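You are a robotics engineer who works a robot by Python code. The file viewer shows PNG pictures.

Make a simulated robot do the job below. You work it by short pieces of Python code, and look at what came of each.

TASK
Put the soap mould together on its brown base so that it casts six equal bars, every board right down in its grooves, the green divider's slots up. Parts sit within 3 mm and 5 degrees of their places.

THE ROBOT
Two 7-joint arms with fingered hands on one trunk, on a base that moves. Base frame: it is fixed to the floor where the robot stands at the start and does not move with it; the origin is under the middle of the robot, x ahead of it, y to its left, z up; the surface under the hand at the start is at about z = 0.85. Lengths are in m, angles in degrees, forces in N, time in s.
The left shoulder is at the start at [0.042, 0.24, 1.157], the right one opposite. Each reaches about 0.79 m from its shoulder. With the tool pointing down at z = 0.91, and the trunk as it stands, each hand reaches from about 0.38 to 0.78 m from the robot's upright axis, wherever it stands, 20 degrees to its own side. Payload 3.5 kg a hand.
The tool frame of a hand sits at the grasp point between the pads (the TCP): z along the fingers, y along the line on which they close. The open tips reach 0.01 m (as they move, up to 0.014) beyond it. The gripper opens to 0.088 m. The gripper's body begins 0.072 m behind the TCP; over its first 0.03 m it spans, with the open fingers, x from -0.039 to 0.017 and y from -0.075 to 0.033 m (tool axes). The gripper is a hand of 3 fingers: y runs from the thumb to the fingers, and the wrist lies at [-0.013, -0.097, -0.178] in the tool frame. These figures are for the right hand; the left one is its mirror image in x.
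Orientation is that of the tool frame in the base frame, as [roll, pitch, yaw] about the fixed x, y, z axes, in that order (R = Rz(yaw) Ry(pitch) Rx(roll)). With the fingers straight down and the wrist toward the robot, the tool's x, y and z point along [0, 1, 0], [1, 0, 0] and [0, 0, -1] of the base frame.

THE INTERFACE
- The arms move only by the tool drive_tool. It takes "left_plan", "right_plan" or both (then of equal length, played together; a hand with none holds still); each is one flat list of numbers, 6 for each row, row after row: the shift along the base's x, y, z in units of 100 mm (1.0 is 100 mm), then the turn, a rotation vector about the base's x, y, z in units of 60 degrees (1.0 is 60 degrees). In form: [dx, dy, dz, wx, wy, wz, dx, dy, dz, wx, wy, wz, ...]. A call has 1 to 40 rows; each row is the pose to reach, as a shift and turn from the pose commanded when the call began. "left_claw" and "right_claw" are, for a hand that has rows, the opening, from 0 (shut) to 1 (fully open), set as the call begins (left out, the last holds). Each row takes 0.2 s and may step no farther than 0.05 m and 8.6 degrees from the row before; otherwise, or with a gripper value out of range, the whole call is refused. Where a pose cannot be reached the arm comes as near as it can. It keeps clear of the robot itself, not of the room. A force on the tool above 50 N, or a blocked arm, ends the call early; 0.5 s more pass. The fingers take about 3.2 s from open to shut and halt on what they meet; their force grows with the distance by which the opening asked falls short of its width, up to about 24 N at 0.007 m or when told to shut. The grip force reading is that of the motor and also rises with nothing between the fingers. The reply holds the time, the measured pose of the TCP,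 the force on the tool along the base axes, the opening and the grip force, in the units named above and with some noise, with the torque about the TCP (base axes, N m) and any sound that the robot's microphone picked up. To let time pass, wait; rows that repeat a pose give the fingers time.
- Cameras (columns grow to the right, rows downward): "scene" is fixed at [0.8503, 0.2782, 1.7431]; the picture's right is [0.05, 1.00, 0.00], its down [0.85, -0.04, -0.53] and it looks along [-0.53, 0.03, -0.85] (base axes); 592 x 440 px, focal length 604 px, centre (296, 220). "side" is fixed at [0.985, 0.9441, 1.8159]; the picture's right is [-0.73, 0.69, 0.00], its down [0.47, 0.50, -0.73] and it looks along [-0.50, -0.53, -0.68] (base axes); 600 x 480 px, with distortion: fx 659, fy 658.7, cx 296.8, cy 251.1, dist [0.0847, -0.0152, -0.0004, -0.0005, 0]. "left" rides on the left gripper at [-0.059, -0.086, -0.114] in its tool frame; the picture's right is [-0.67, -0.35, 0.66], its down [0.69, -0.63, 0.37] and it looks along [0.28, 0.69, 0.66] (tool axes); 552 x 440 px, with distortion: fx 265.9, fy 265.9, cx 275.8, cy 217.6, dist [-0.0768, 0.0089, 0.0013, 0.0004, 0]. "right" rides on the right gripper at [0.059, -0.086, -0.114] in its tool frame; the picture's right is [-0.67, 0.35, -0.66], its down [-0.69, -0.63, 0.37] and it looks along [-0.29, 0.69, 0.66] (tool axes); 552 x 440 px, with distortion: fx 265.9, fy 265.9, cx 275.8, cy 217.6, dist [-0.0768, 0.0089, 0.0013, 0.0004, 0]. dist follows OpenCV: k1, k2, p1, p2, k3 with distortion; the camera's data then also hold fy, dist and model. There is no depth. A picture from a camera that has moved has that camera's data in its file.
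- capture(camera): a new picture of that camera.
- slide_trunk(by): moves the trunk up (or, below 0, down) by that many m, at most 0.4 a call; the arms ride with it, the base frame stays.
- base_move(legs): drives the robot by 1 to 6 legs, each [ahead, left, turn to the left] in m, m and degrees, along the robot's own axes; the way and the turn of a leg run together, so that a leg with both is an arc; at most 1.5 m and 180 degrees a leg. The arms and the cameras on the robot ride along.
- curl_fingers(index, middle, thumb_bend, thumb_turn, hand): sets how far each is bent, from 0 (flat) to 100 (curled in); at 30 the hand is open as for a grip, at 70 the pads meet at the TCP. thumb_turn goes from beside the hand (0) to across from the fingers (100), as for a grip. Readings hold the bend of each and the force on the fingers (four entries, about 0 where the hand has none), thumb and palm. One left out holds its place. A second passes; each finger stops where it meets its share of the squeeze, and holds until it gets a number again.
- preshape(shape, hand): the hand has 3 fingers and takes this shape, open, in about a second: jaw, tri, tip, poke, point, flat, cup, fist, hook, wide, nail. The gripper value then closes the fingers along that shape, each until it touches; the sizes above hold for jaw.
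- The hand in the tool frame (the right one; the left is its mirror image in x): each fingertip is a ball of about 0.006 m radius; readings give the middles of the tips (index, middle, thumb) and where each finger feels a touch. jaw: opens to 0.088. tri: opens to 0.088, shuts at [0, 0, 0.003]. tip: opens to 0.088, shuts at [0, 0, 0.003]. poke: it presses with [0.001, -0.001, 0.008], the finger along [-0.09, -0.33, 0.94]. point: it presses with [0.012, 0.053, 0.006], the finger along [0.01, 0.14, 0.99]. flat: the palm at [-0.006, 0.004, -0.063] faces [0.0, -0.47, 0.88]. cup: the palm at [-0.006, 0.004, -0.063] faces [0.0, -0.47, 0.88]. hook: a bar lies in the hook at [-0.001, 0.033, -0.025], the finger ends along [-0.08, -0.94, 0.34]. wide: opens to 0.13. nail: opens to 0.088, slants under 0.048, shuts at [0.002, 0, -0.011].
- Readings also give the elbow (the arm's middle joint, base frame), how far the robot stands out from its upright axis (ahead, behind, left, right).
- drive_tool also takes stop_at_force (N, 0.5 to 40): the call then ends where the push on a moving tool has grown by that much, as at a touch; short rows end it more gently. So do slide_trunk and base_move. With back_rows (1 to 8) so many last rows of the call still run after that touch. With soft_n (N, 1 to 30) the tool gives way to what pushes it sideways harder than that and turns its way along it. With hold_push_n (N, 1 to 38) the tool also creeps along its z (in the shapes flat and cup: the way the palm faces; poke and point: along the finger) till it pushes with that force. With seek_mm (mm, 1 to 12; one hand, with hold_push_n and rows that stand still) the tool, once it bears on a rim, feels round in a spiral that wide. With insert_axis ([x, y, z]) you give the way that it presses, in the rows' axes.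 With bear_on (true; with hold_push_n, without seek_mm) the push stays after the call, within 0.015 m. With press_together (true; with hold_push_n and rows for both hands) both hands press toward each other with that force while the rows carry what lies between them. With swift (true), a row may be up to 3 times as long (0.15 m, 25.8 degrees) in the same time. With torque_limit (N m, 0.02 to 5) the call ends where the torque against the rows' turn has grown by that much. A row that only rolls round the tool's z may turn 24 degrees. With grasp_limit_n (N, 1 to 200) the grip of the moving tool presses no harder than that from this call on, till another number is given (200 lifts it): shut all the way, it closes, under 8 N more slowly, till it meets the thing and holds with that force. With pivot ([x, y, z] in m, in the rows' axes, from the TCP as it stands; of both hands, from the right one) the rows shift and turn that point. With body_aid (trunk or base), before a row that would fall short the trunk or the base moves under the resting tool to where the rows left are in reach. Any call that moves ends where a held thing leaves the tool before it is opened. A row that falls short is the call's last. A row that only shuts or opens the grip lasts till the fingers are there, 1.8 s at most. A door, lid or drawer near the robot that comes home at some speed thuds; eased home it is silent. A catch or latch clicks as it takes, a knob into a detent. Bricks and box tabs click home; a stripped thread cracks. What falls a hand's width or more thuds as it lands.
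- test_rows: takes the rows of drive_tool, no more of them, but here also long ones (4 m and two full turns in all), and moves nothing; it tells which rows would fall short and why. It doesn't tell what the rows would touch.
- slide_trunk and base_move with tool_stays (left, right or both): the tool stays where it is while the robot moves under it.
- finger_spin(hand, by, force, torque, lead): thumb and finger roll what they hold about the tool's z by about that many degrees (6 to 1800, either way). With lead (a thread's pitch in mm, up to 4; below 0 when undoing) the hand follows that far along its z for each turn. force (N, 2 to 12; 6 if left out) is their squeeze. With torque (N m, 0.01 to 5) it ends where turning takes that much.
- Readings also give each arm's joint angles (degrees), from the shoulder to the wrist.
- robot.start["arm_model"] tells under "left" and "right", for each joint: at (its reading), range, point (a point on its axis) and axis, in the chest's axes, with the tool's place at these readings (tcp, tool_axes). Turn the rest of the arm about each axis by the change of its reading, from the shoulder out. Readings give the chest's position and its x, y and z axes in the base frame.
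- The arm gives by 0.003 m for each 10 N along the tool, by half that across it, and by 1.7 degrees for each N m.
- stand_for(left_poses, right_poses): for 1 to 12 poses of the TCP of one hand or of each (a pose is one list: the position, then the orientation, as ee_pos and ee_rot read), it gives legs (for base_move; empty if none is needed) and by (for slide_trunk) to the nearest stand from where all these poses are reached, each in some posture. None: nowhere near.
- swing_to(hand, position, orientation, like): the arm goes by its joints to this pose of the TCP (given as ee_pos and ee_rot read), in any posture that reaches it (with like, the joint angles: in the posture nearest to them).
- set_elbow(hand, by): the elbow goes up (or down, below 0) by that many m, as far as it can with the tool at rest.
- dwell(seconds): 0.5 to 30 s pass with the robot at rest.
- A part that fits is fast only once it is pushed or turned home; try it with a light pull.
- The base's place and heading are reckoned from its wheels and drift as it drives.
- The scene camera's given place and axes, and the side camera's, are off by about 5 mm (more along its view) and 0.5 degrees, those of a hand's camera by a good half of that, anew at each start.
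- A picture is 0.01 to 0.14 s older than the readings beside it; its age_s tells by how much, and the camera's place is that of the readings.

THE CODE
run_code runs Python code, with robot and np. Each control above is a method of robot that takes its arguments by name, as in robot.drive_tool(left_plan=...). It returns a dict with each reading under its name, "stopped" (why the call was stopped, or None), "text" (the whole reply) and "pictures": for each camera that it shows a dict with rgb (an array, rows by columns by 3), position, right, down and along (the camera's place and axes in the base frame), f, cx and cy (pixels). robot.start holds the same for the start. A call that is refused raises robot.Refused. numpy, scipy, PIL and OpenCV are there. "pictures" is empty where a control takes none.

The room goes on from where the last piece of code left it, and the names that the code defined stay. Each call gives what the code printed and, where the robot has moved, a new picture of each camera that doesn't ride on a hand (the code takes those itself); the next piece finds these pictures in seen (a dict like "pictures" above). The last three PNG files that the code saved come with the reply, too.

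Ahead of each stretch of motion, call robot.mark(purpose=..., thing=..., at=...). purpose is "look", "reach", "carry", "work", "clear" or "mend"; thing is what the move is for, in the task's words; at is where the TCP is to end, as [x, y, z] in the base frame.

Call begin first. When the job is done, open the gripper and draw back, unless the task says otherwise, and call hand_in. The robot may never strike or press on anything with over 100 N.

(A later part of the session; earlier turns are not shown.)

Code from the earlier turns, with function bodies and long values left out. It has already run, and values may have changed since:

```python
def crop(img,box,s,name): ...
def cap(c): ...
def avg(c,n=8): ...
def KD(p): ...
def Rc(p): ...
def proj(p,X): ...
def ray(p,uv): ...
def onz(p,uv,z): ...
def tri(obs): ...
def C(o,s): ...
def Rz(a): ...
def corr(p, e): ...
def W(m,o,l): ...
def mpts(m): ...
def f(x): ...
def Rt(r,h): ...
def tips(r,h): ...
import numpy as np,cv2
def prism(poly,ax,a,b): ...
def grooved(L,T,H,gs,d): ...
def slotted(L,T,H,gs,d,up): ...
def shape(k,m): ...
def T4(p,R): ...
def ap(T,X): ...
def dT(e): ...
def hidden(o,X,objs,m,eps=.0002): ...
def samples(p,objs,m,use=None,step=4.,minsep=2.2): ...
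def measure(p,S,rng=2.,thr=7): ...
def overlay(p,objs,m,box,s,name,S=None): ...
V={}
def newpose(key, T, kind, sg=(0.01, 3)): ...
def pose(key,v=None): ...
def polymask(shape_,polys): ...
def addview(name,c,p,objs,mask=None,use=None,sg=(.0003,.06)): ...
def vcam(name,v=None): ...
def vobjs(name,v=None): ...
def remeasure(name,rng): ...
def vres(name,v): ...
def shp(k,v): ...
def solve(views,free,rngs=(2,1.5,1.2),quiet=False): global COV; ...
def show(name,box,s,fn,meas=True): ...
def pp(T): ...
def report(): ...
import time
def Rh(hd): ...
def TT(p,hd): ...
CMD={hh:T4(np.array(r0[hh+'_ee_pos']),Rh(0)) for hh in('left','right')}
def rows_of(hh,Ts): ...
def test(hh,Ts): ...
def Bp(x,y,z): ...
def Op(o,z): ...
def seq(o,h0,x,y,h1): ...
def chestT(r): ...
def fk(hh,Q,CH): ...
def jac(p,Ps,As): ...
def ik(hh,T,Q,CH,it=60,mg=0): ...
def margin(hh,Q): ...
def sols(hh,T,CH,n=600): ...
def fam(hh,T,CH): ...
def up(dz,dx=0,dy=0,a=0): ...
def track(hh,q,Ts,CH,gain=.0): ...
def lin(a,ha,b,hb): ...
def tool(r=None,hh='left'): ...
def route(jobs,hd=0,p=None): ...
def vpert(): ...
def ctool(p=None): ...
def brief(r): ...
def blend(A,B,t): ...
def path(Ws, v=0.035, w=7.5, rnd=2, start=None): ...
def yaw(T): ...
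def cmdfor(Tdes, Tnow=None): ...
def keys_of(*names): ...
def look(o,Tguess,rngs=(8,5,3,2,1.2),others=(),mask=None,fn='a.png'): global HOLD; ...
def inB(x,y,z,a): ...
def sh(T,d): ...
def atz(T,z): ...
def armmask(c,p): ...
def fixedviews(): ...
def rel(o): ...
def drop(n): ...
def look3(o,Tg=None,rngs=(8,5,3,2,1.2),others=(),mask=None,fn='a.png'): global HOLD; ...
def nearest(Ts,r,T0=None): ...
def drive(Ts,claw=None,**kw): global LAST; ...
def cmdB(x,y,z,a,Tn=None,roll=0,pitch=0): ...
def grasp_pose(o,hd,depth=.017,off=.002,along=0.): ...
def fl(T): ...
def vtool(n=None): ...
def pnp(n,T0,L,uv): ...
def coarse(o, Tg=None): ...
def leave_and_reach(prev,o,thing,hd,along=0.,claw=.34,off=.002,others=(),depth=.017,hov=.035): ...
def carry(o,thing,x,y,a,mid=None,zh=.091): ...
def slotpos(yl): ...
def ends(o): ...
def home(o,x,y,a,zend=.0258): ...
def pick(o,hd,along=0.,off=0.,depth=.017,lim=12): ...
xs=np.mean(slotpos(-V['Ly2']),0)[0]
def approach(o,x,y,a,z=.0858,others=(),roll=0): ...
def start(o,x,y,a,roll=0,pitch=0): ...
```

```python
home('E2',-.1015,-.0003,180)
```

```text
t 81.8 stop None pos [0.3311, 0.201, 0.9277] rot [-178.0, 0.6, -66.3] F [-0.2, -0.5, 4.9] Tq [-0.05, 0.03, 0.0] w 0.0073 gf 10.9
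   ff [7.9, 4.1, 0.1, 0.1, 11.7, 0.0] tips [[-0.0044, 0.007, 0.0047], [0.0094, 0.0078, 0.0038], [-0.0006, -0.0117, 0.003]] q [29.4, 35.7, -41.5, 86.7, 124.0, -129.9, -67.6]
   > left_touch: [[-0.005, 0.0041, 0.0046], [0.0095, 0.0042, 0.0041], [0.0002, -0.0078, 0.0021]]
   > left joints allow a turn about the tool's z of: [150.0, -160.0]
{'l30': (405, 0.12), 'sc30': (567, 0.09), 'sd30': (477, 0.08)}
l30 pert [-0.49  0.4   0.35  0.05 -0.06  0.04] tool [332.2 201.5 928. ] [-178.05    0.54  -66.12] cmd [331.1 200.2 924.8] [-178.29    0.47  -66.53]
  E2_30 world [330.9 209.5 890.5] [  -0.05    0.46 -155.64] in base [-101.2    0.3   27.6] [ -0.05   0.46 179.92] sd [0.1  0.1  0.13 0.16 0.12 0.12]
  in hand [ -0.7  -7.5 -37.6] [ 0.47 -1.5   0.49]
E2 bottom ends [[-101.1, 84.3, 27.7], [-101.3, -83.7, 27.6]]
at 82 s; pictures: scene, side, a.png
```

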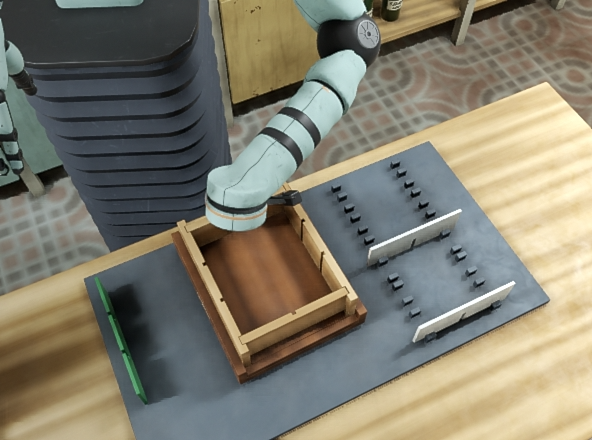

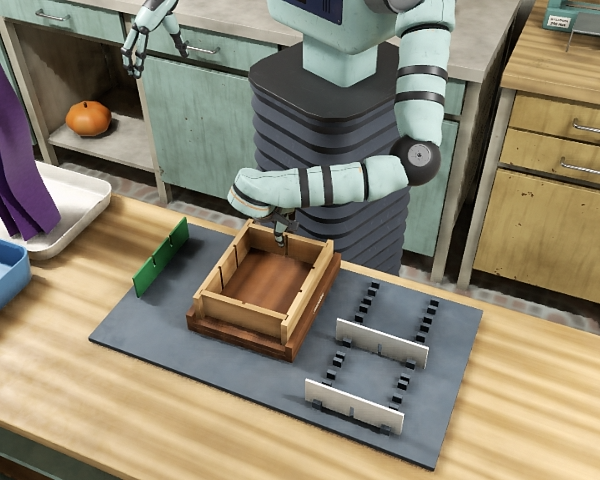

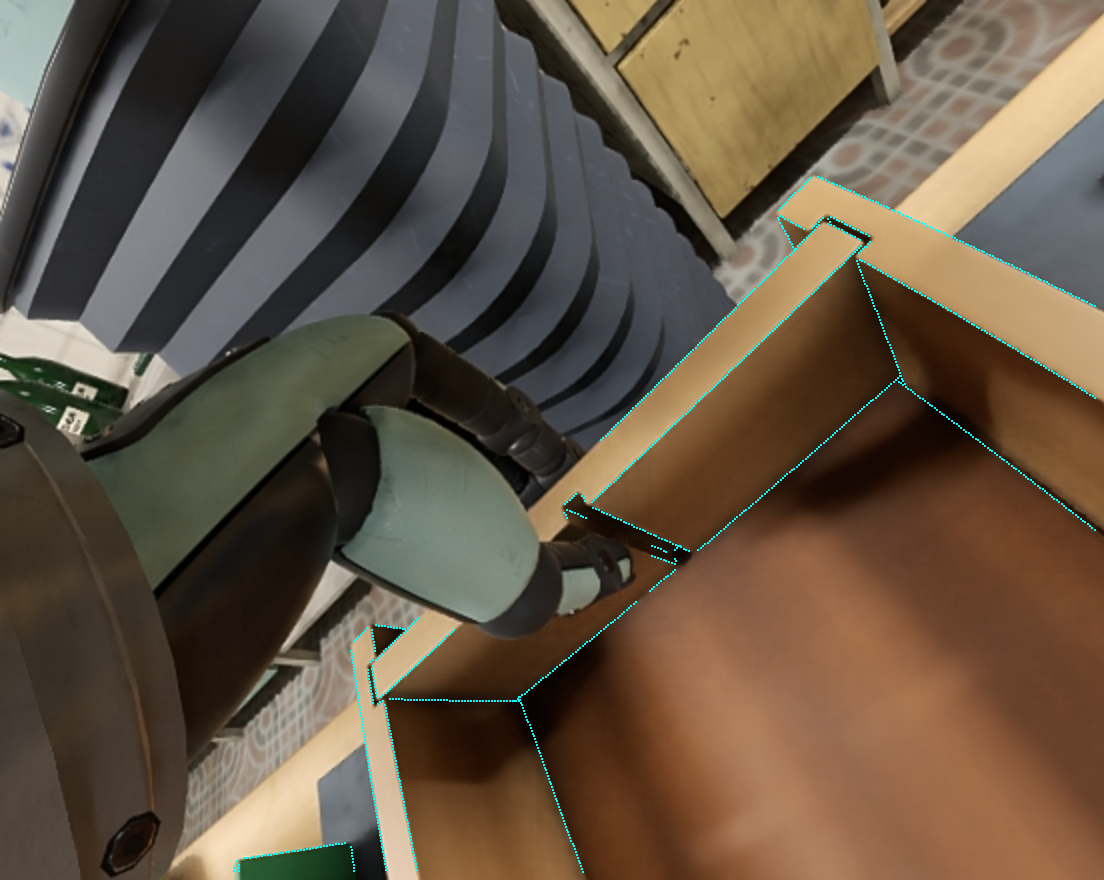

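```python
CMD['left']=sh(vtool(),[0,0,-.001])
leave_and_reach('second end board','D','green divider',yaw(pose('D'))-180,claw=.30,off=0,others=['E2','E1','L1','L2'])
def Epos(): return [ap(rel(o),np.array([-V['T']/2+V['Gd'],0,V['Eh']])) for o in('E2','E1')]
print(Epos(),pp(vtool()))
```

```text
t 83.7 stop None pos [0.331, 0.2013, 0.9277] rot [-178.0, 0.6, -66.3] F [-0.3, -0.5, -0.2] Tq [0.03, -0.01, -0.03] w 0.0251 gf 0.1
   ff [0.0, 0.0, 0.0, 0.0, 0.0, 0.0] tips [[-0.0049, 0.0191, 0.0042], [0.0092, 0.0191, 0.0038], [0.0, -0.0199, 0.0022]] q [29.4, 35.7, -41.6, 86.9, 124.0, -129.9, -67.5]
   > left_mean force: [0.07, 0.13, 0.44]
   > left joints allow a turn about the tool's z of: [150.0, -170.0]
18 every row is in reach
left fingertips at the last pose, as now bent (base frame): [[0.518, 0.014, 0.931], [0.531, 0.02, 0.931], [0.507, 0.052, 0.933]]
t 87.7 stop None pos [0.5148, 0.0337, 0.9352] rot [179.8, -0.1, 23.6] F [-0.6, -0.1, 0.6] Tq [-0.01, -0.01, -0.02] w 0.026 gf 0.0
   ff [0.1, 0.0, 0.0, 0.1, 0.1, 0.1] tips [[-0.0049, 0.0191, 0.0042], [0.0092, 0.0191, 0.0038], [0.0004, -0.019, 0.0019]] q [40.5, 13.2, -33.4, 61.8, 75.2, -69.3, -21.8]
   > left joints allow a turn about the tool's z of: [30.0, -90.0]
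{'l31': (192, 0.19), 'sc31': (558, 0.1), 'sd31': (501, 0.08)}
l31 pert [-0.36 -0.23 -0.84  0.03 -0.08  0.02] tool [516.8  32.8 934.2] [179.95  -0.19  23.53] cmd [516.9  33.5 936.1] [180.     0.    23.75]
  E2_31 world [331.3 209.8 890.7] [   0.15    0.03 -155.42] in base [-100.8    0.4   27.9] [   0.15    0.03 -179.86] sd [0.37 0.29 0.43 0.32 0.25 0.3 ]
  E1_31 world [514.7 292.3 890.6] [-0.04  0.25 24.24] in base [100.4  -0.3  27.8] [-0.04  0.25 -0.2 ] sd [0.18 0.37 0.31 0.33 0.16 0.17]
  L1_31 world [387.1 329.6 878.7] [  0.01   0.22 114.42] in base [-0.4 86.4 15.8] [ 0.01  0.22 89.98] sd [0.25 0.17 0.18 0.1  0.23 0.04]
  L2_31 world [458.6 172.3 878.6] [  0.06   0.13 -65.56] in base [ -0.3 -86.3  15.8] [  0.06   0.13 -90.  ] sd [0.38 0.23 0.21 0.13 0.33 0.06]
[array([-0.0999,  0.0006,  0.0833]), array([ 0.0997, -0.0003,  0.0832])] [516.7  32.9 935.2] [179.88  -0.25  23.52]
at 88 s; pictures: scene, side, a.png
```

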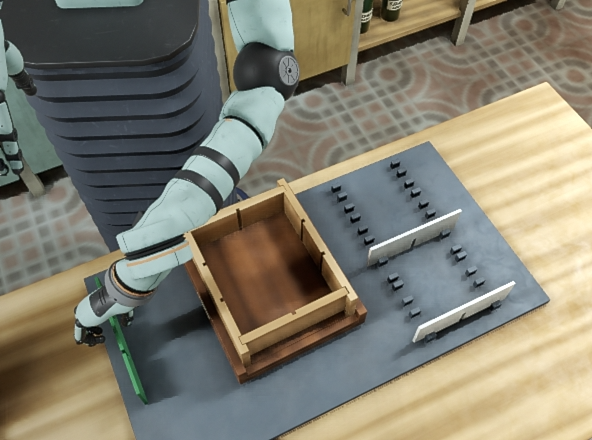

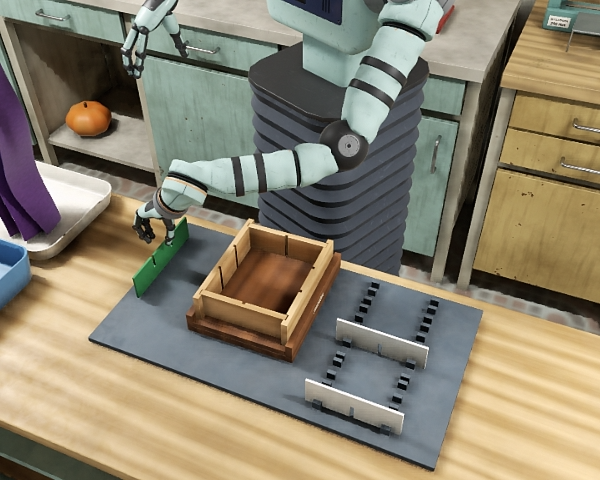

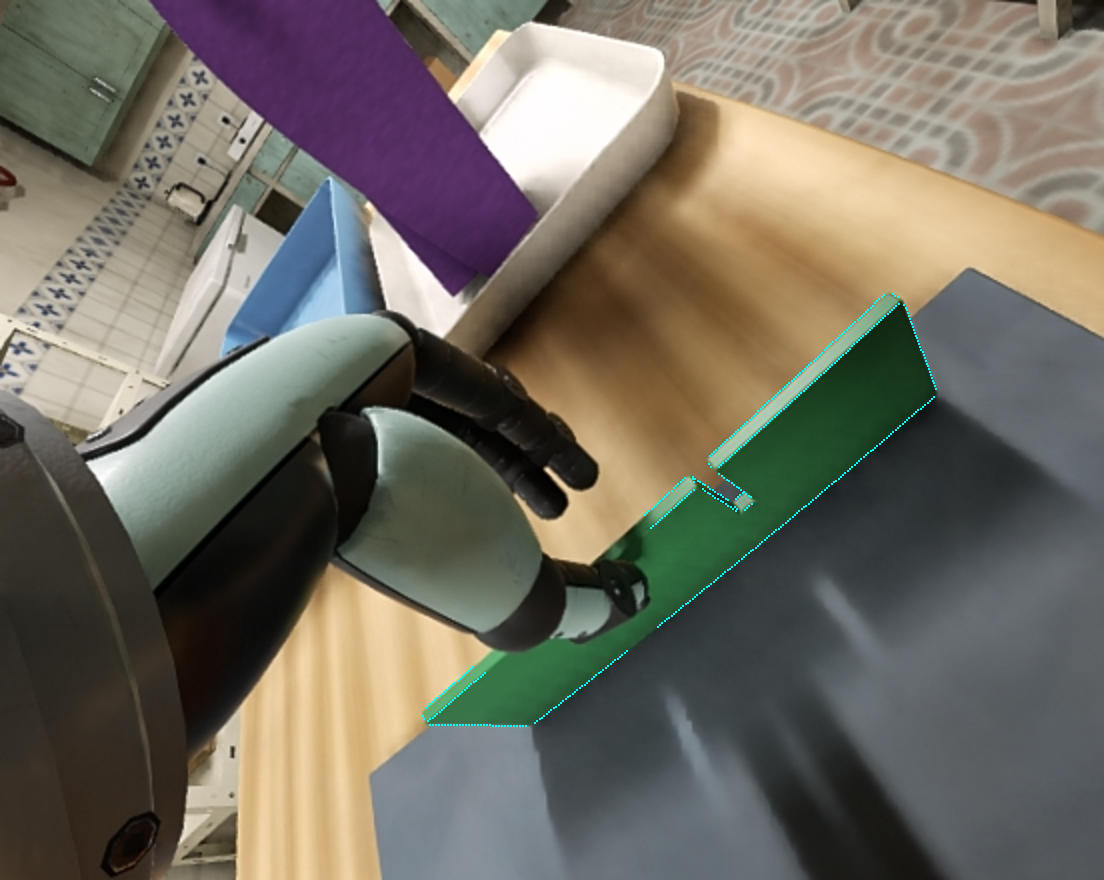

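```python
pick('D',yaw(pose('D'))-180,off=.0005)
```

```text
t 89.2 stop None pos [0.5147, 0.0315, 0.9015] rot [-179.9, 0.5, 23.5] F [-0.5, 0.1, -0.2] Tq [-0.05, -0.03, 0.04] w 0.026 gf 0.0
   ff [0.0, 0.0, 0.0, 0.1, 0.0, 0.1] tips [[-0.0049, 0.0191, 0.0042], [0.0092, 0.0191, 0.0038], [0.0004, -0.019, 0.0019]] q [40.9, 10.4, -33.3, 53.0, 75.2, -64.3, -29.3]
   > left joints allow a turn about the tool's z of: [20.0, -80.0]
t 91.0 stop None pos [0.5149, 0.0314, 0.9015] rot [-179.9, 0.5, 23.5] F [0.4, 0.5, 0.0] Tq [-0.02, -0.04, 0.0] w 0.0001 gf 11.7
   ff [7.1, 4.2, 0.0, 0.0, 11.3, 0.0] tips [[-0.0038, 0.0057, 0.0039], [0.0099, 0.0043, 0.0031], [0.0001, -0.008, 0.0016]] q [40.9, 10.4, -33.3, 53.1, 75.1, -64.3, -29.3]
   > left_mean force: [-0.05, -0.11, 0.1]
   > left_touch: [[-0.0037, 0.0017, 0.0033], [0.0091, 0.0008, 0.0022], [0.0009, -0.0038, 0.0012]]
   > left joints allow a turn about the tool's z of: [20.0, -80.0]
coarse [-0.0012 -0.0006 -0.001   0.1973 -5.9786  5.894 ] -3.8708743779914774 -1.3299800813331697
{'l32': (238, 0.16), 'sc32': (548, 0.09), 'sd32': (495, 0.08)}
l32 pert [ 0.24 -0.59 -0.54 -0.02 -0.   -0.05] tool [517.4  32.  901.2] [-179.88    0.29   23.49] cmd [517.1  33.  901.1] [180.     0.    23.75]
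  D_32 world [515.4  36.3 862.7] [  0.14  -6.07 119.5 ] in base [  -4.9 -233.7   -0.1] [ 0.14 -6.07 95.06] sd [0.14 0.26 0.39 0.1  0.12 0.06]
  in hand [ -4.7   0.1 -38.5] [  -0.14   -5.92 -173.97]
at 91 s; pictures: scene, side, b.png
```

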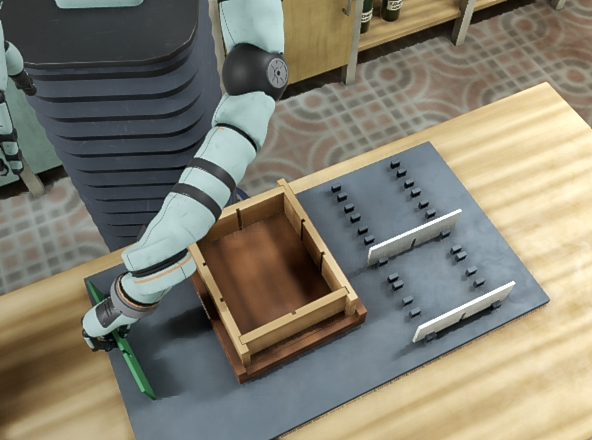

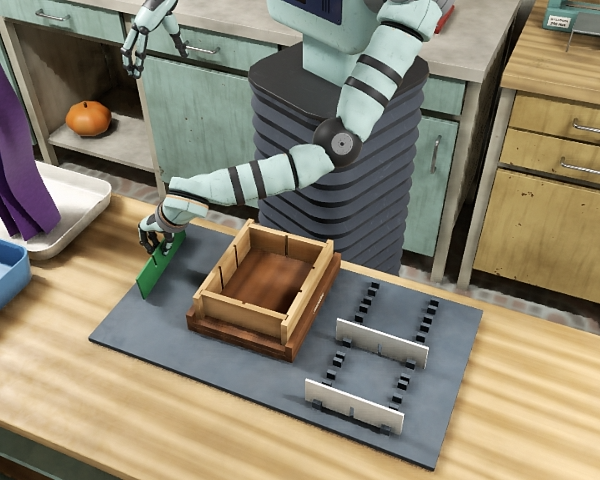

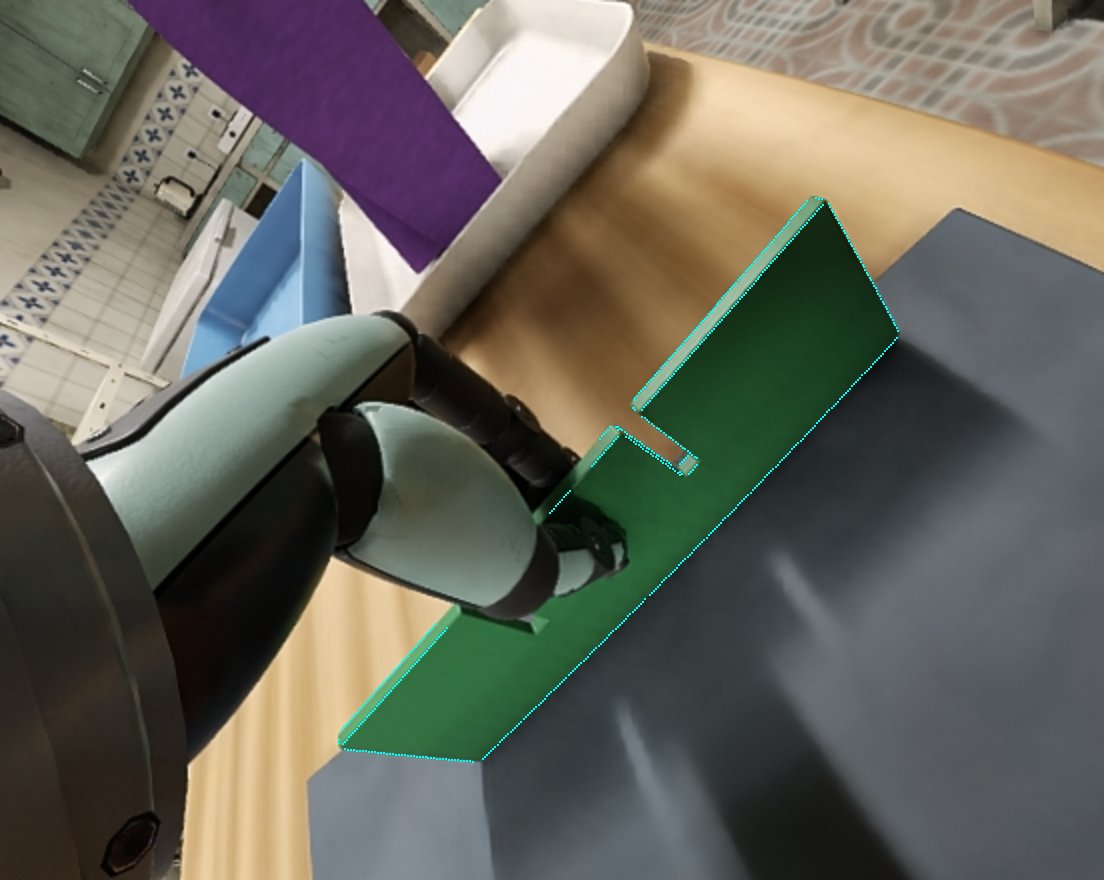

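```python
carry('D','green divider',-.0001,.0001,89.75,zh=.092);ends('D')
```

```text
[422.9 250.3 993.6] [174.1   -0.48  18.19]
16 every row is in reach
left fingertips at the last pose, as now bent (base frame): [[0.419, 0.246, 0.99], [0.432, 0.251, 0.991], [0.419, 0.26, 0.991]]
t 94.6 stop None pos [0.4202, 0.2527, 0.9924] rot [174.1, -0.2, 18.5] F [0.4, -0.1, -0.6] Tq [0.01, 0.01, -0.01] w 0.0 gf 11.8
   ff [7.4, 4.8, 0.0, 0.0, 12.1, 0.0] tips [[-0.0029, 0.0042, 0.0035], [0.0099, 0.0043, 0.0031], [0.0006, -0.0082, 0.002]] q [15.5, 42.9, -14.7, 94.5, 104.9, -85.2, -31.8]
   > left_touch: [[-0.0044, 0.002, 0.0032], [0.0103, -0.0002, 0.0028], [0.0017, -0.0042, 0.0032]]
   > left joints allow a turn about the tool's z of: [210.0, -140.0]
coarse [ 0.0001 -0.0013 -0.0004  0.4439  2.7635  0.305 ] -3.797190277326395 -3.176624034836939
{'l33': (588, 0.18), 'sc33': (537, 0.11), 'sd33': (467, 0.08)}
l33 pert [-0.61 -0.4  -1.4   0.06 -0.08  0.04] tool [422.7 252.  991.1] [174.16  -0.25  18.59] cmd [422.9 250.3 993.6] [174.1   -0.48  18.19]
  D_33 world [423.9 252.  953.5] [  0.7    2.75 114.91] in base [ 1.1  0.5 90.7] [ 0.7   2.75 90.47] sd [0.08 0.06 0.08 0.05 0.1  0.04]
  in hand [ -3.4   1.  -37.4] [   0.3    -3.08 -173.67]
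D bottom ends [[100.1, 1.3, 89.5], [-98.0, -0.2, 91.9]]
at 95 s; pictures: scene, side, a.png
```

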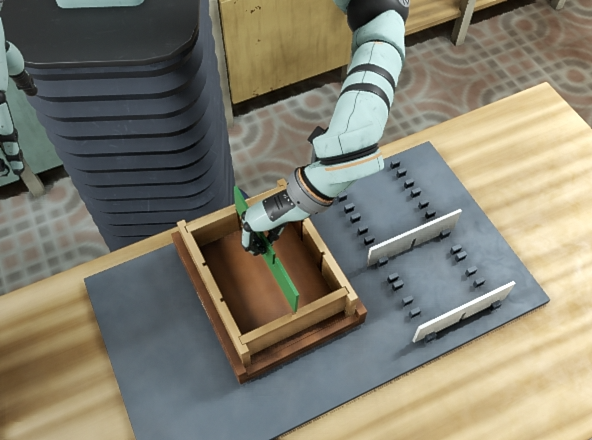

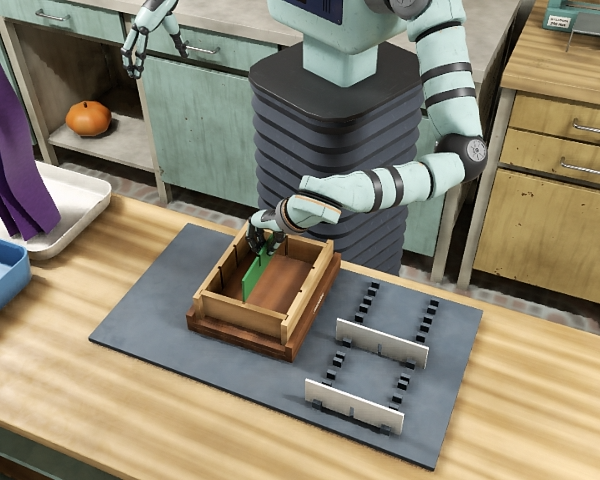

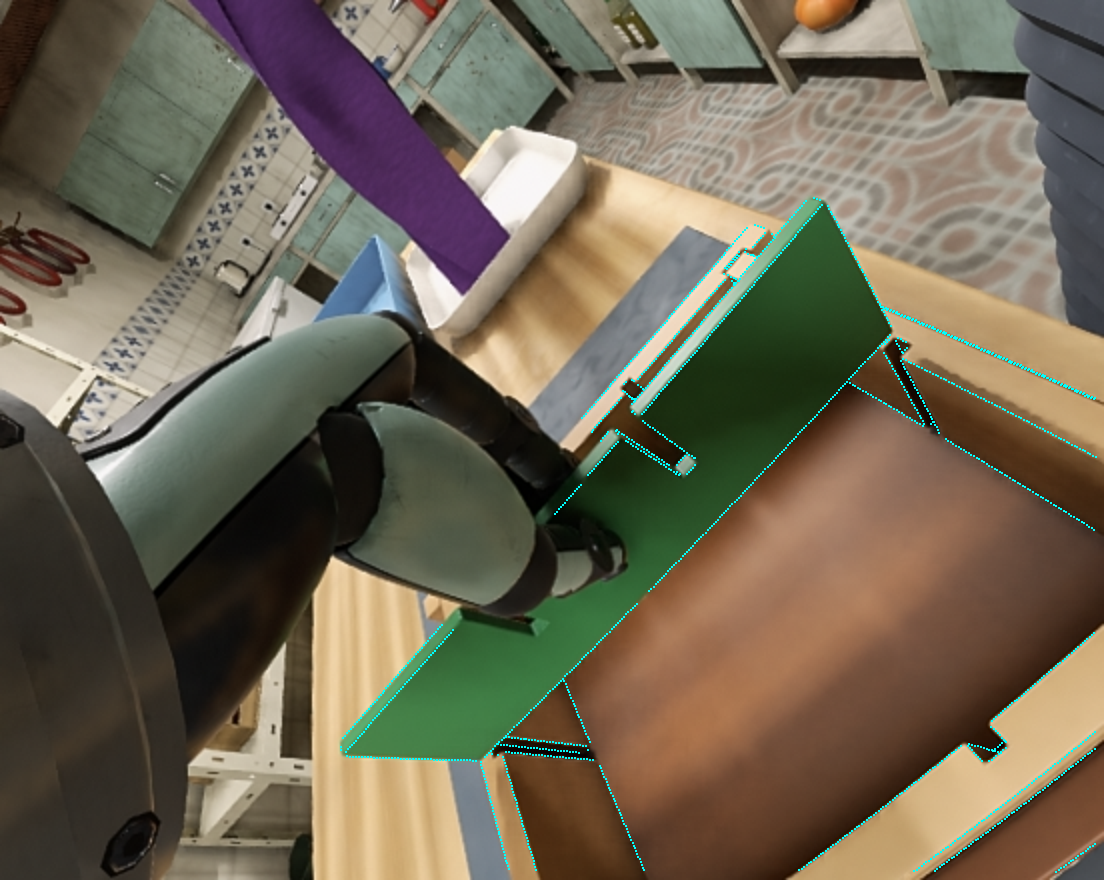

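```python
approach('D',-.0002,.0001,89.75,others=['E1','E2']);print(Epos())
```

```text
t 95.8 stop None pos [0.4212, 0.2497, 0.9893] rot [176.7, -1.0, 17.7] F [-0.3, 0.6, -0.7] Tq [-0.01, -0.04, 0.0] w 0.0 gf 11.8
   ff [7.0, 4.9, 0.0, 0.0, 12.1, 0.1] tips [[-0.0029, 0.0042, 0.0035], [0.0099, 0.0043, 0.0031], [0.0006, -0.0082, 0.002]] q [16.5, 42.9, -16.4, 94.8, 102.5, -85.6, -30.7]
   > left_touch: [[-0.0046, 0.001, 0.0031], [0.0092, 0.0002, 0.0033], [0.0009, -0.0038, 0.0029]]
   > left joints allow a turn about the tool's z of: [210.0, -140.0]
coarse [-0.001   0.     -0.0023 -0.2406 -0.1966  0.0346] -3.942149119235412 -3.660436601653164
{'l34': (549, 0.12), 'sc34': (530, 0.11), 'sd34': (460, 0.08)}
l34 pert [-0.56  0.14 -0.49 -0.05  0.03  0.01] tool [423.  249.6 988.5] [176.65  -1.18  17.74] cmd [422.2 247.6 988.7] [176.91  -0.85  17.46]
  D_34 world [424.9 251.5 949.9] [ -0.37   0.34 113.85] in base [ 1.7 -0.3 87.1] [-0.37  0.34 89.41] sd [0.07 0.06 0.1  0.06 0.1  0.04]
  E1_34 world [514.8 292.7 890.9] [ 0.05  0.08 24.21] in base [100.7   0.   28. ] [ 0.05  0.08 -0.23] sd [0.11 0.13 0.12 0.13 0.11 0.08]
  E2_34 world [330.8 210.4 890.4] [  -0.21    0.07 -155.68] in base [-101.     1.2   27.5] [ -0.21   0.07 179.88] sd [0.12 0.21 0.27 0.21 0.11 0.1 ]
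  in hand [ -3.5   1.6 -38.5] [   0.45   -3.12 -173.88]
D bottom ends [[100.8, -1.3, 87.7], [-97.3, 0.7, 86.4]]
[array([-0.1001,  0.001 ,  0.0829]), array([ 0.0999, -0.    ,  0.0835])]
at 96 s; pictures: scene, side, a.png
```

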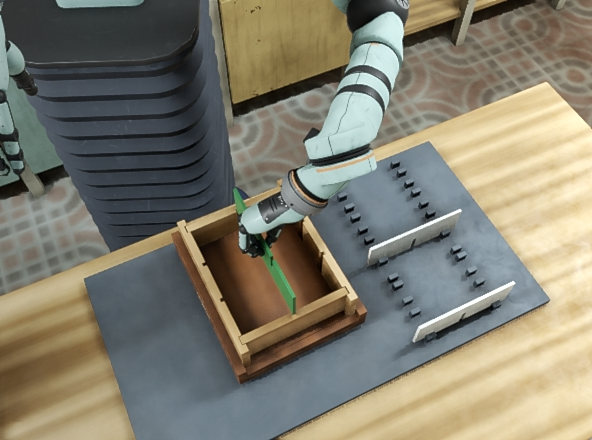

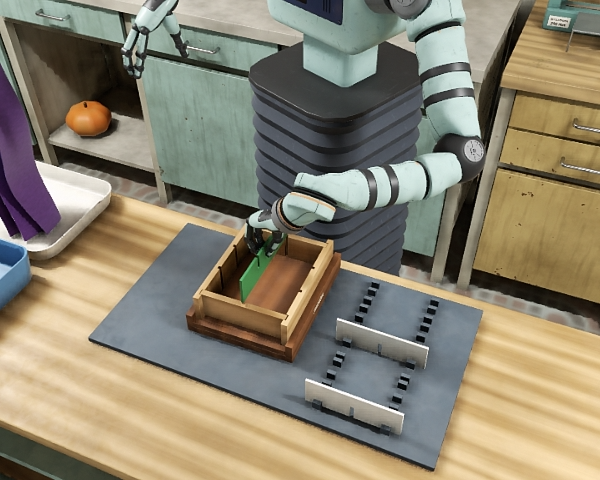

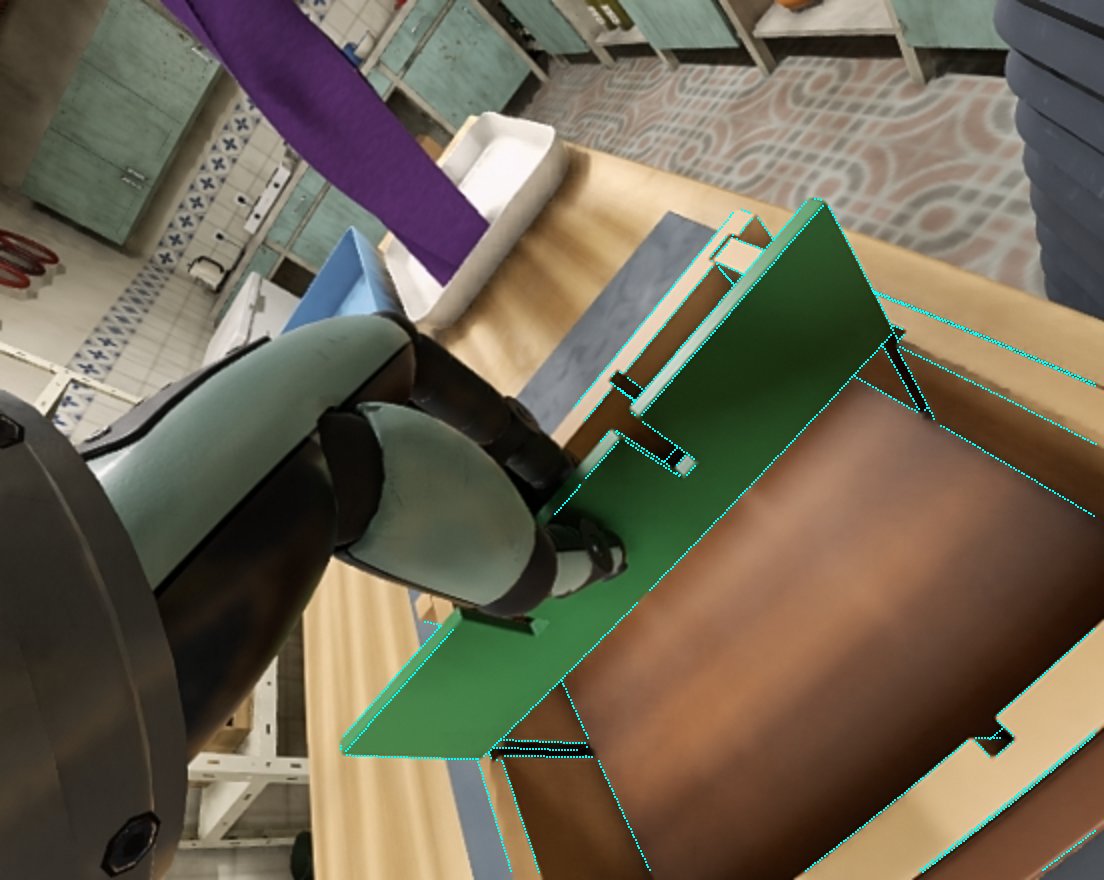

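```python
approach('D',-.0002,.0005,89.72,z=.085);print(Epos())
```

```text
t 96.9 stop None pos [0.4194, 0.2484, 0.9848] rot [177.2, -0.5, 18.0] F [0.3, 0.2, -1.0] Tq [0.0, -0.02, 0.0] w 0.0 gf 11.5
   ff [6.9, 5.3, 0.1, 0.0, 12.1, 0.0] tips [[-0.0029, 0.0042, 0.0035], [0.0099, 0.0043, 0.0031], [0.0006, -0.0082, 0.002]] q [16.4, 42.9, -16.8, 95.0, 102.2, -85.5, -29.8]
   > left_touch: [[-0.0043, 0.0009, 0.003], [0.0103, 0.0006, 0.0029], [0.002, -0.004, 0.0031]]
   > left joints allow a turn about the tool's z of: [210.0, -140.0]
coarse [-0.0008 -0.0001 -0.0011  0.0932  0.2347 -2.5058] -4.091140000387932 -2.348789230548393
{'l35': (602, 0.11), 'sc35': (531, 0.1), 'sd35': (459, 0.08)}
l35 pert [ 0.07  0.4  -0.96 -0.11  0.08  0.11] tool [420.9 248.2 986.8] [177.    -0.56  18.2 ] cmd [420.5 247.5 986.6] [177.21  -0.45  17.76]
  D_35 world [422.  250.8 947.8] [  0.5    0.24 111.64] in base [-1.2  0.2 84.9] [ 0.5   0.24 87.2 ] sd [0.06 0.05 0.07 0.05 0.08 0.03]
  in hand [ -4.1   1.4 -38.9] [   0.89   -2.79 -176.55]
D bottom ends [[97.8, -4.6, 84.1], [-100.1, 5.0, 85.8]]
[array([-0.1001,  0.001 ,  0.0829]), array([ 0.0999, -0.    ,  0.0835])]
at 97 s; pictures: scene, side, a.png
```

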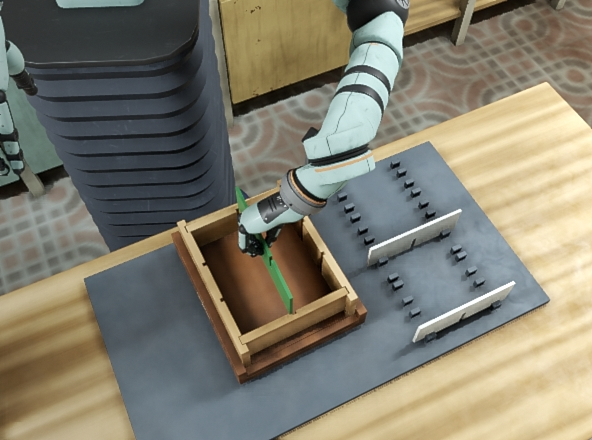

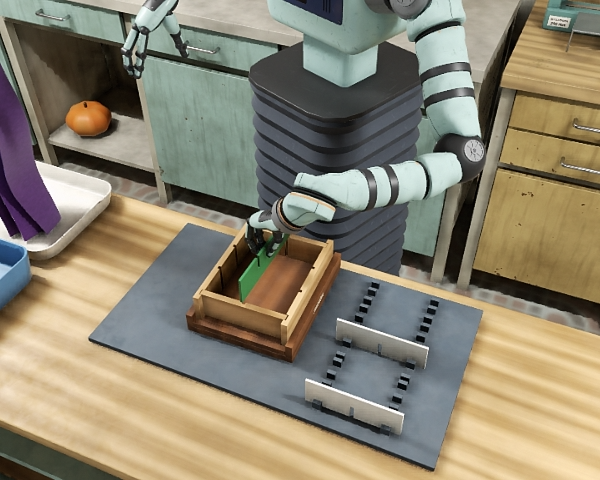

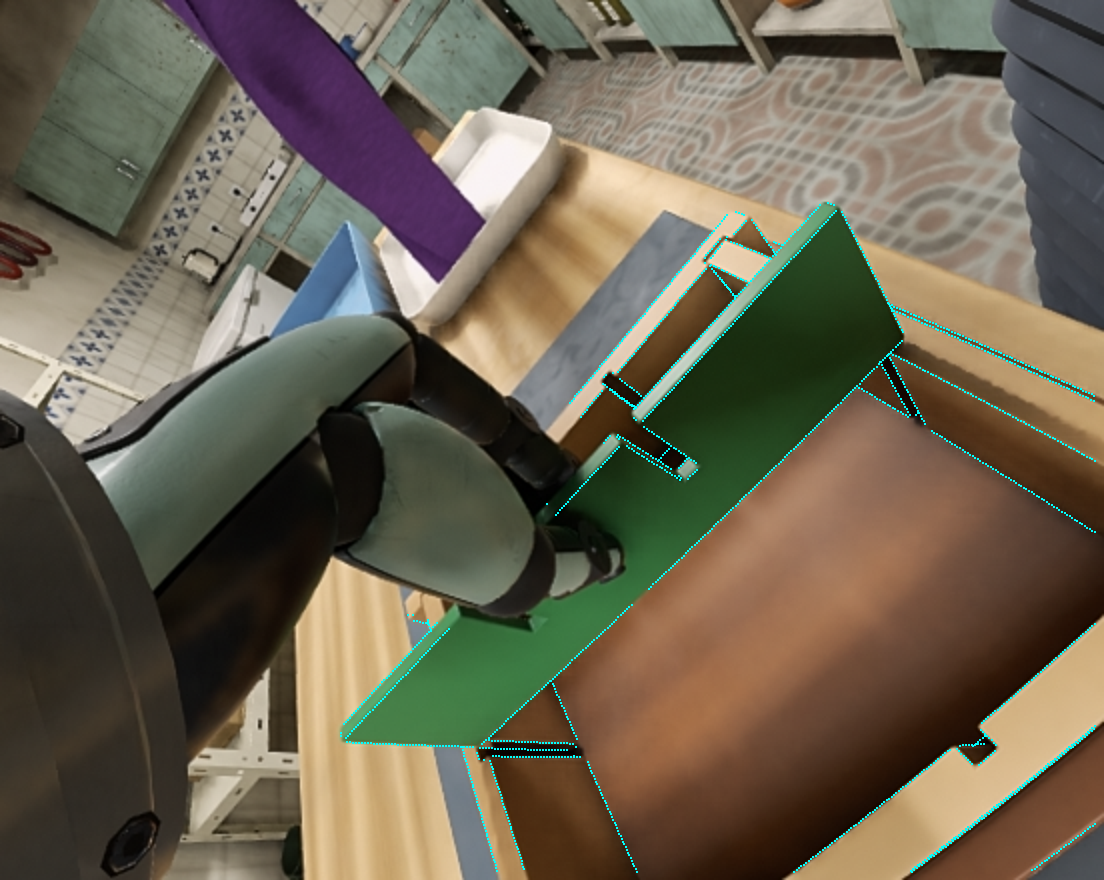

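```python
def step(o,rows,**kw):
    Tn=ctool();r=drive([cmdB(x/1000,y/1000,z/1000,a,Tn,ro,pi) for x,y,z,a,ro,pi in rows],**kw)
    time.sleep(1);look3(o,coarse(o),(3,2,1.2));ends(o)
step('D',[(-.8,.3,85.8,88.6,.8,.2),(-.6,.4,86.3,89.7,1.1,.2)])
```

```text
t 97.6 stop None pos [0.4203, 0.2506, 0.9878] rot [177.2, 0.1, 20.4] F [-1.1, -0.4, 0.3] Tq [0.0, 0.04, -0.01] w 0.0 gf 11.7
   ff [6.9, 5.2, 0.0, 0.0, 12.1, 0.1] tips [[-0.0029, 0.0042, 0.0035], [0.0099, 0.0043, 0.0031], [0.0006, -0.0082, 0.002]] q [16.2, 43.2, -16.6, 95.5, 101.3, -84.7, -27.4]
   > left_touch: [[-0.0041, 0.0004, 0.0027], [0.0102, 0.0006, 0.0033], [0.0017, -0.0037, 0.0027]]
   > left joints allow a turn about the tool's z of: [210.0, -140.0]
coarse [-0.0017  0.0003 -0.0007 -0.2427  0.2138  0.1592] -4.00867575682896 -3.5771187971189247
{'l36': (627, 0.13), 'sc36': (538, 0.11), 'sd36': (460, 0.09)}
l36 pert [-0.48  0.59 -0.61 -0.04  0.03  0.1 ] tool [421.3 249.8 988.1] [177.21   0.04  20.52] cmd [421.4 248.  988. ] [177.21   0.15  20.26]
  D_36 world [422.6 252.1 949.2] [  1.12   0.06 113.91] in base [-0.1  1.2 86.3] [ 1.12  0.06 89.47] sd [0.06 0.05 0.07 0.05 0.09 0.03]
  in hand [ -3.6   2.  -38.8] [   0.91   -2.72 -176.6 ]
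D bottom ends [[98.9, 0.2, 84.4], [-99.2, 2.1, 88.3]]
at 98 s; pictures: scene, side, a.png
```

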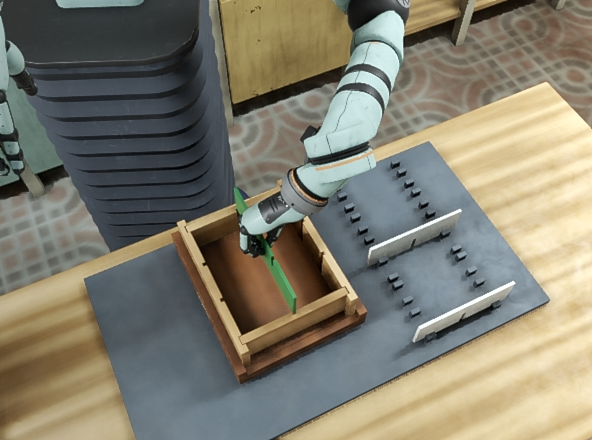

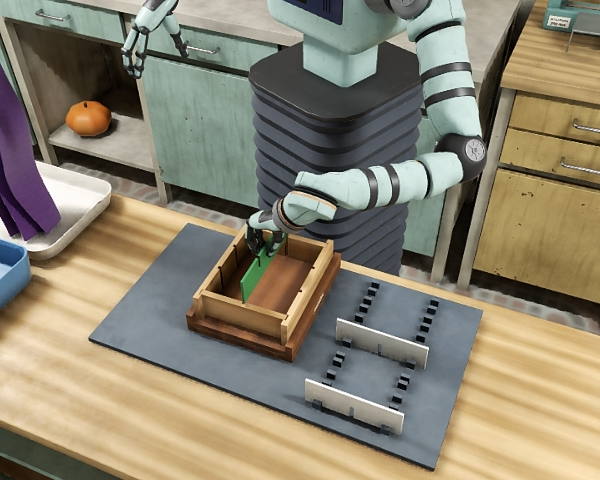

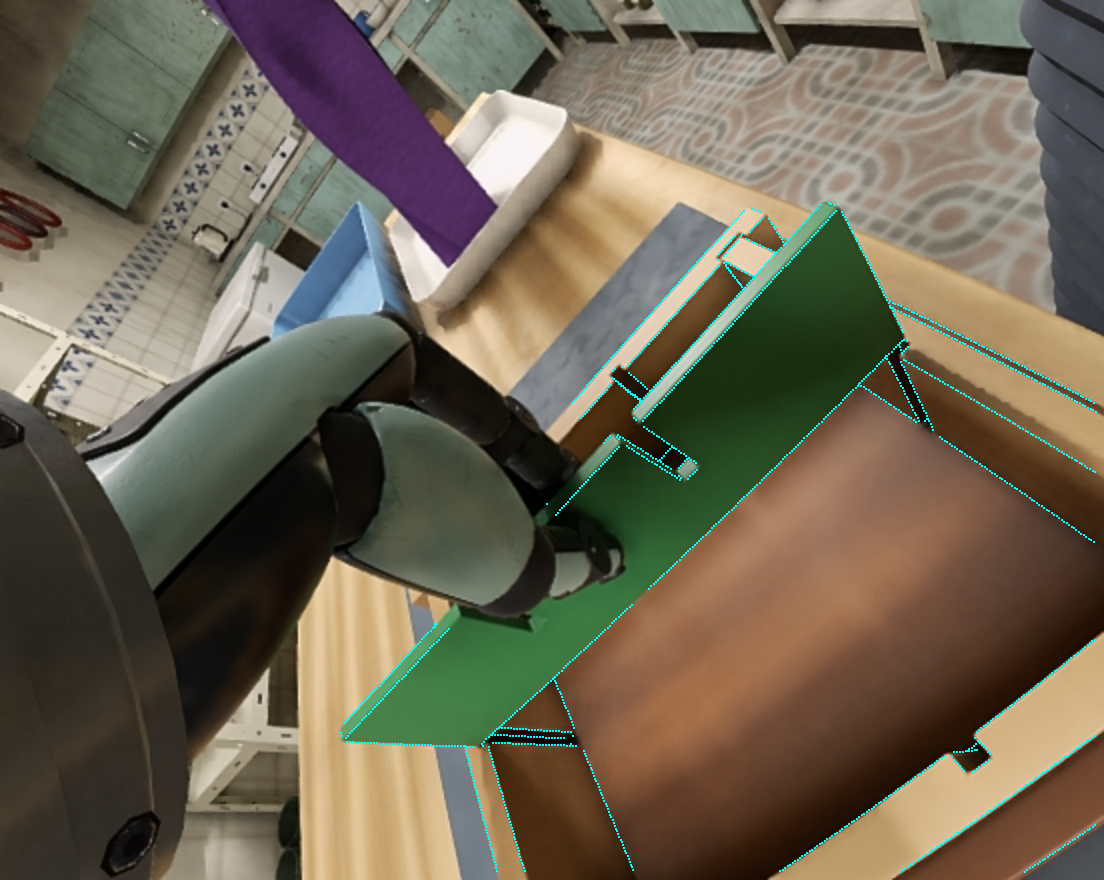

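```python
step('D',[(-.1,1.0,84.5,89.5,1.1,0),(-.1,.6,83,89.65,1.1,0),(-.1,.45,81.8,89.72,1.,0),(-.1,.45,80.3,89.72,.7,0),(-.1,.45,78,89.72,.4,0)],stop_at_force=4)
```

```text
t 99.1 stop None pos [0.4194, 0.248, 0.981] rot [177.1, -0.7, 20.8] F [0.0, 0.3, 0.0] Tq [0.02, 0.04, 0.01] w 0.0001 gf 12.0
   ff [7.3, 5.2, 0.0, 0.0, 12.3, 0.1] tips [[-0.0029, 0.0042, 0.0035], [0.0099, 0.0043, 0.0031], [0.0006, -0.0082, 0.002]] q [15.3, 42.3, -16.6, 95.4, 99.3, -83.3, -28.6]
   > left_touch: [[-0.0036, 0.0007, 0.0026], [0.0096, 0.0013, 0.0026], [0.0014, -0.0041, 0.0018]]
   > left joints allow a turn about the tool's z of: [210.0, -130.0]
coarse [-0.0011  0.001  -0.0006  0.3343 -0.7217  0.0549] -4.061682362097605 -3.5764371502622883
{'l37': (646, 0.12), 'sc37': (542, 0.11), 'sd37': (465, 0.08)}
l37 pert [-0.65 -0.48  0.63 -0.04  0.05  0.06] tool [420.6 250.1 979.9] [177.13  -0.74  20.87] cmd [421.3 247.1 979.6] [177.32  -0.57  20.51]
  D_37 world [421.9 251.1 941. ] [  1.05  -0.53 114.01] in base [-1.1  0.5 78.2] [ 1.05 -0.53 89.57] sd [0.06 0.05 0.07 0.05 0.08 0.03]
  in hand [ -2.3   1.1 -38.9] [   1.63   -3.43 -176.86]
D bottom ends [[97.9, -0.2, 76.4], [-100.2, 1.2, 80.0]]
at 99 s; pictures: scene, side, a.png
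```

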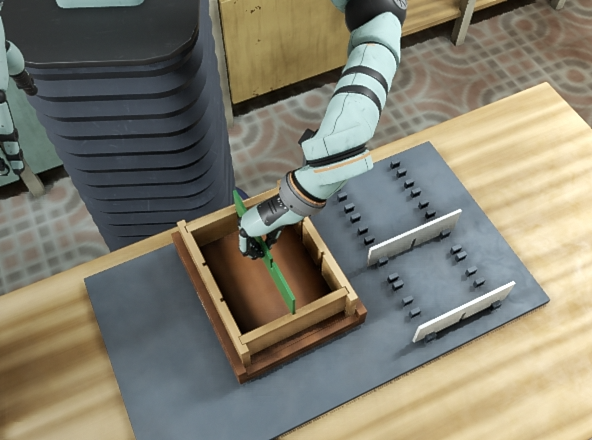

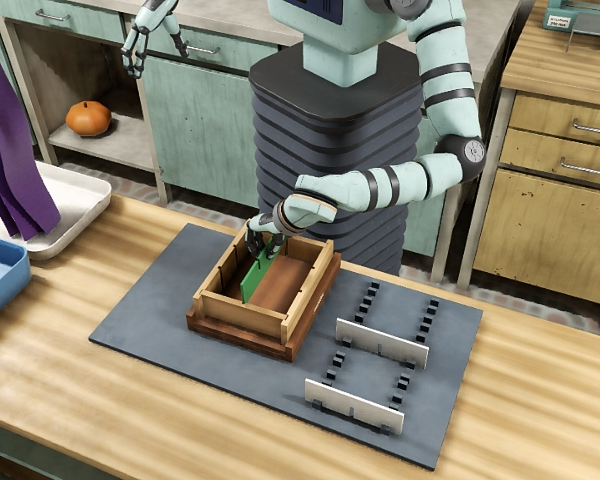

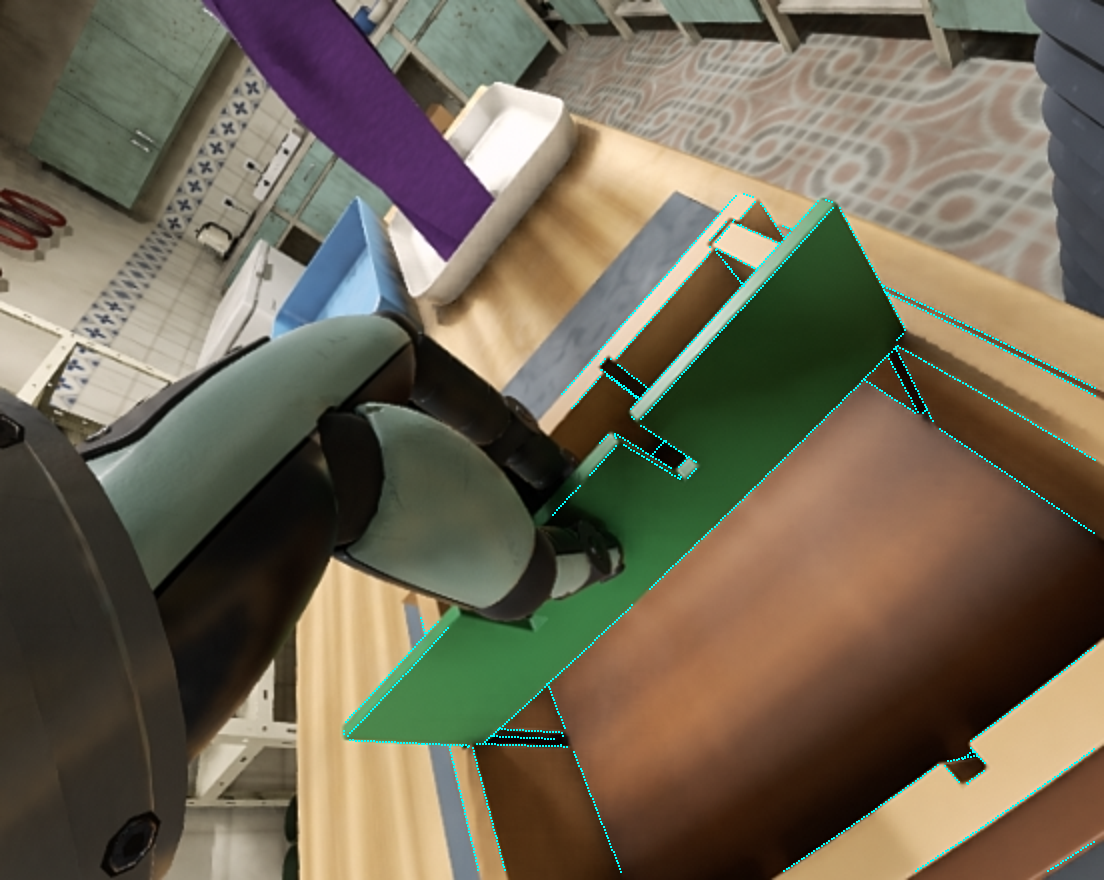

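```python
home('D',-.0005,.0004,89.7)
```

```text
t 102.0 stop None pos [0.42, 0.2502, 0.9293] rot [176.8, -1.4, 20.7] F [0.2, -1.0, 1.6] Tq [-0.02, 0.01, 0.01] w 0.0002 gf 12.4
   ff [7.3, 4.7, 0.0, 0.1, 12.1, 0.1] tips [[-0.0029, 0.0042, 0.0035], [0.0099, 0.0043, 0.0031], [0.0006, -0.0082, 0.002]] q [13.2, 36.8, -16.0, 88.3, 94.9, -79.7, -38.1]
   > left_touch: [[-0.0037, 0.0016, 0.0038], [0.0093, 0.0, 0.0028], [0.0021, -0.0042, 0.0022]]
   > left joints allow a turn about the tool's z of: [210.0, -110.0]
{'l38': (607, 0.14), 'sc38': (528, 0.1), 'sd38': (443, 0.08)}
l38 pert [-0.03 -0.1  -0.63 -0.04 -0.12  0.16] tool [421.3 248.8 928.7] [176.7   -1.51  20.89] cmd [421.1 247.3 927.2] [176.86  -1.64  20.65]
  D_38 world [423.3 250.8 890.1] [ -0.67  -0.31 114.72] in base [ 0.1 -0.3 27.3] [-0.67 -0.31 90.28] sd [0.19 0.21 0.22 0.18 0.13 0.19]
  in hand [ -3.3   1.6 -38.5] [   0.61   -3.7  -176.17]
D bottom ends [[99.1, 0.2, 28.4], [-99.0, -0.8, 26.1]]
at 102 s; pictures: scene, side, a.png
```

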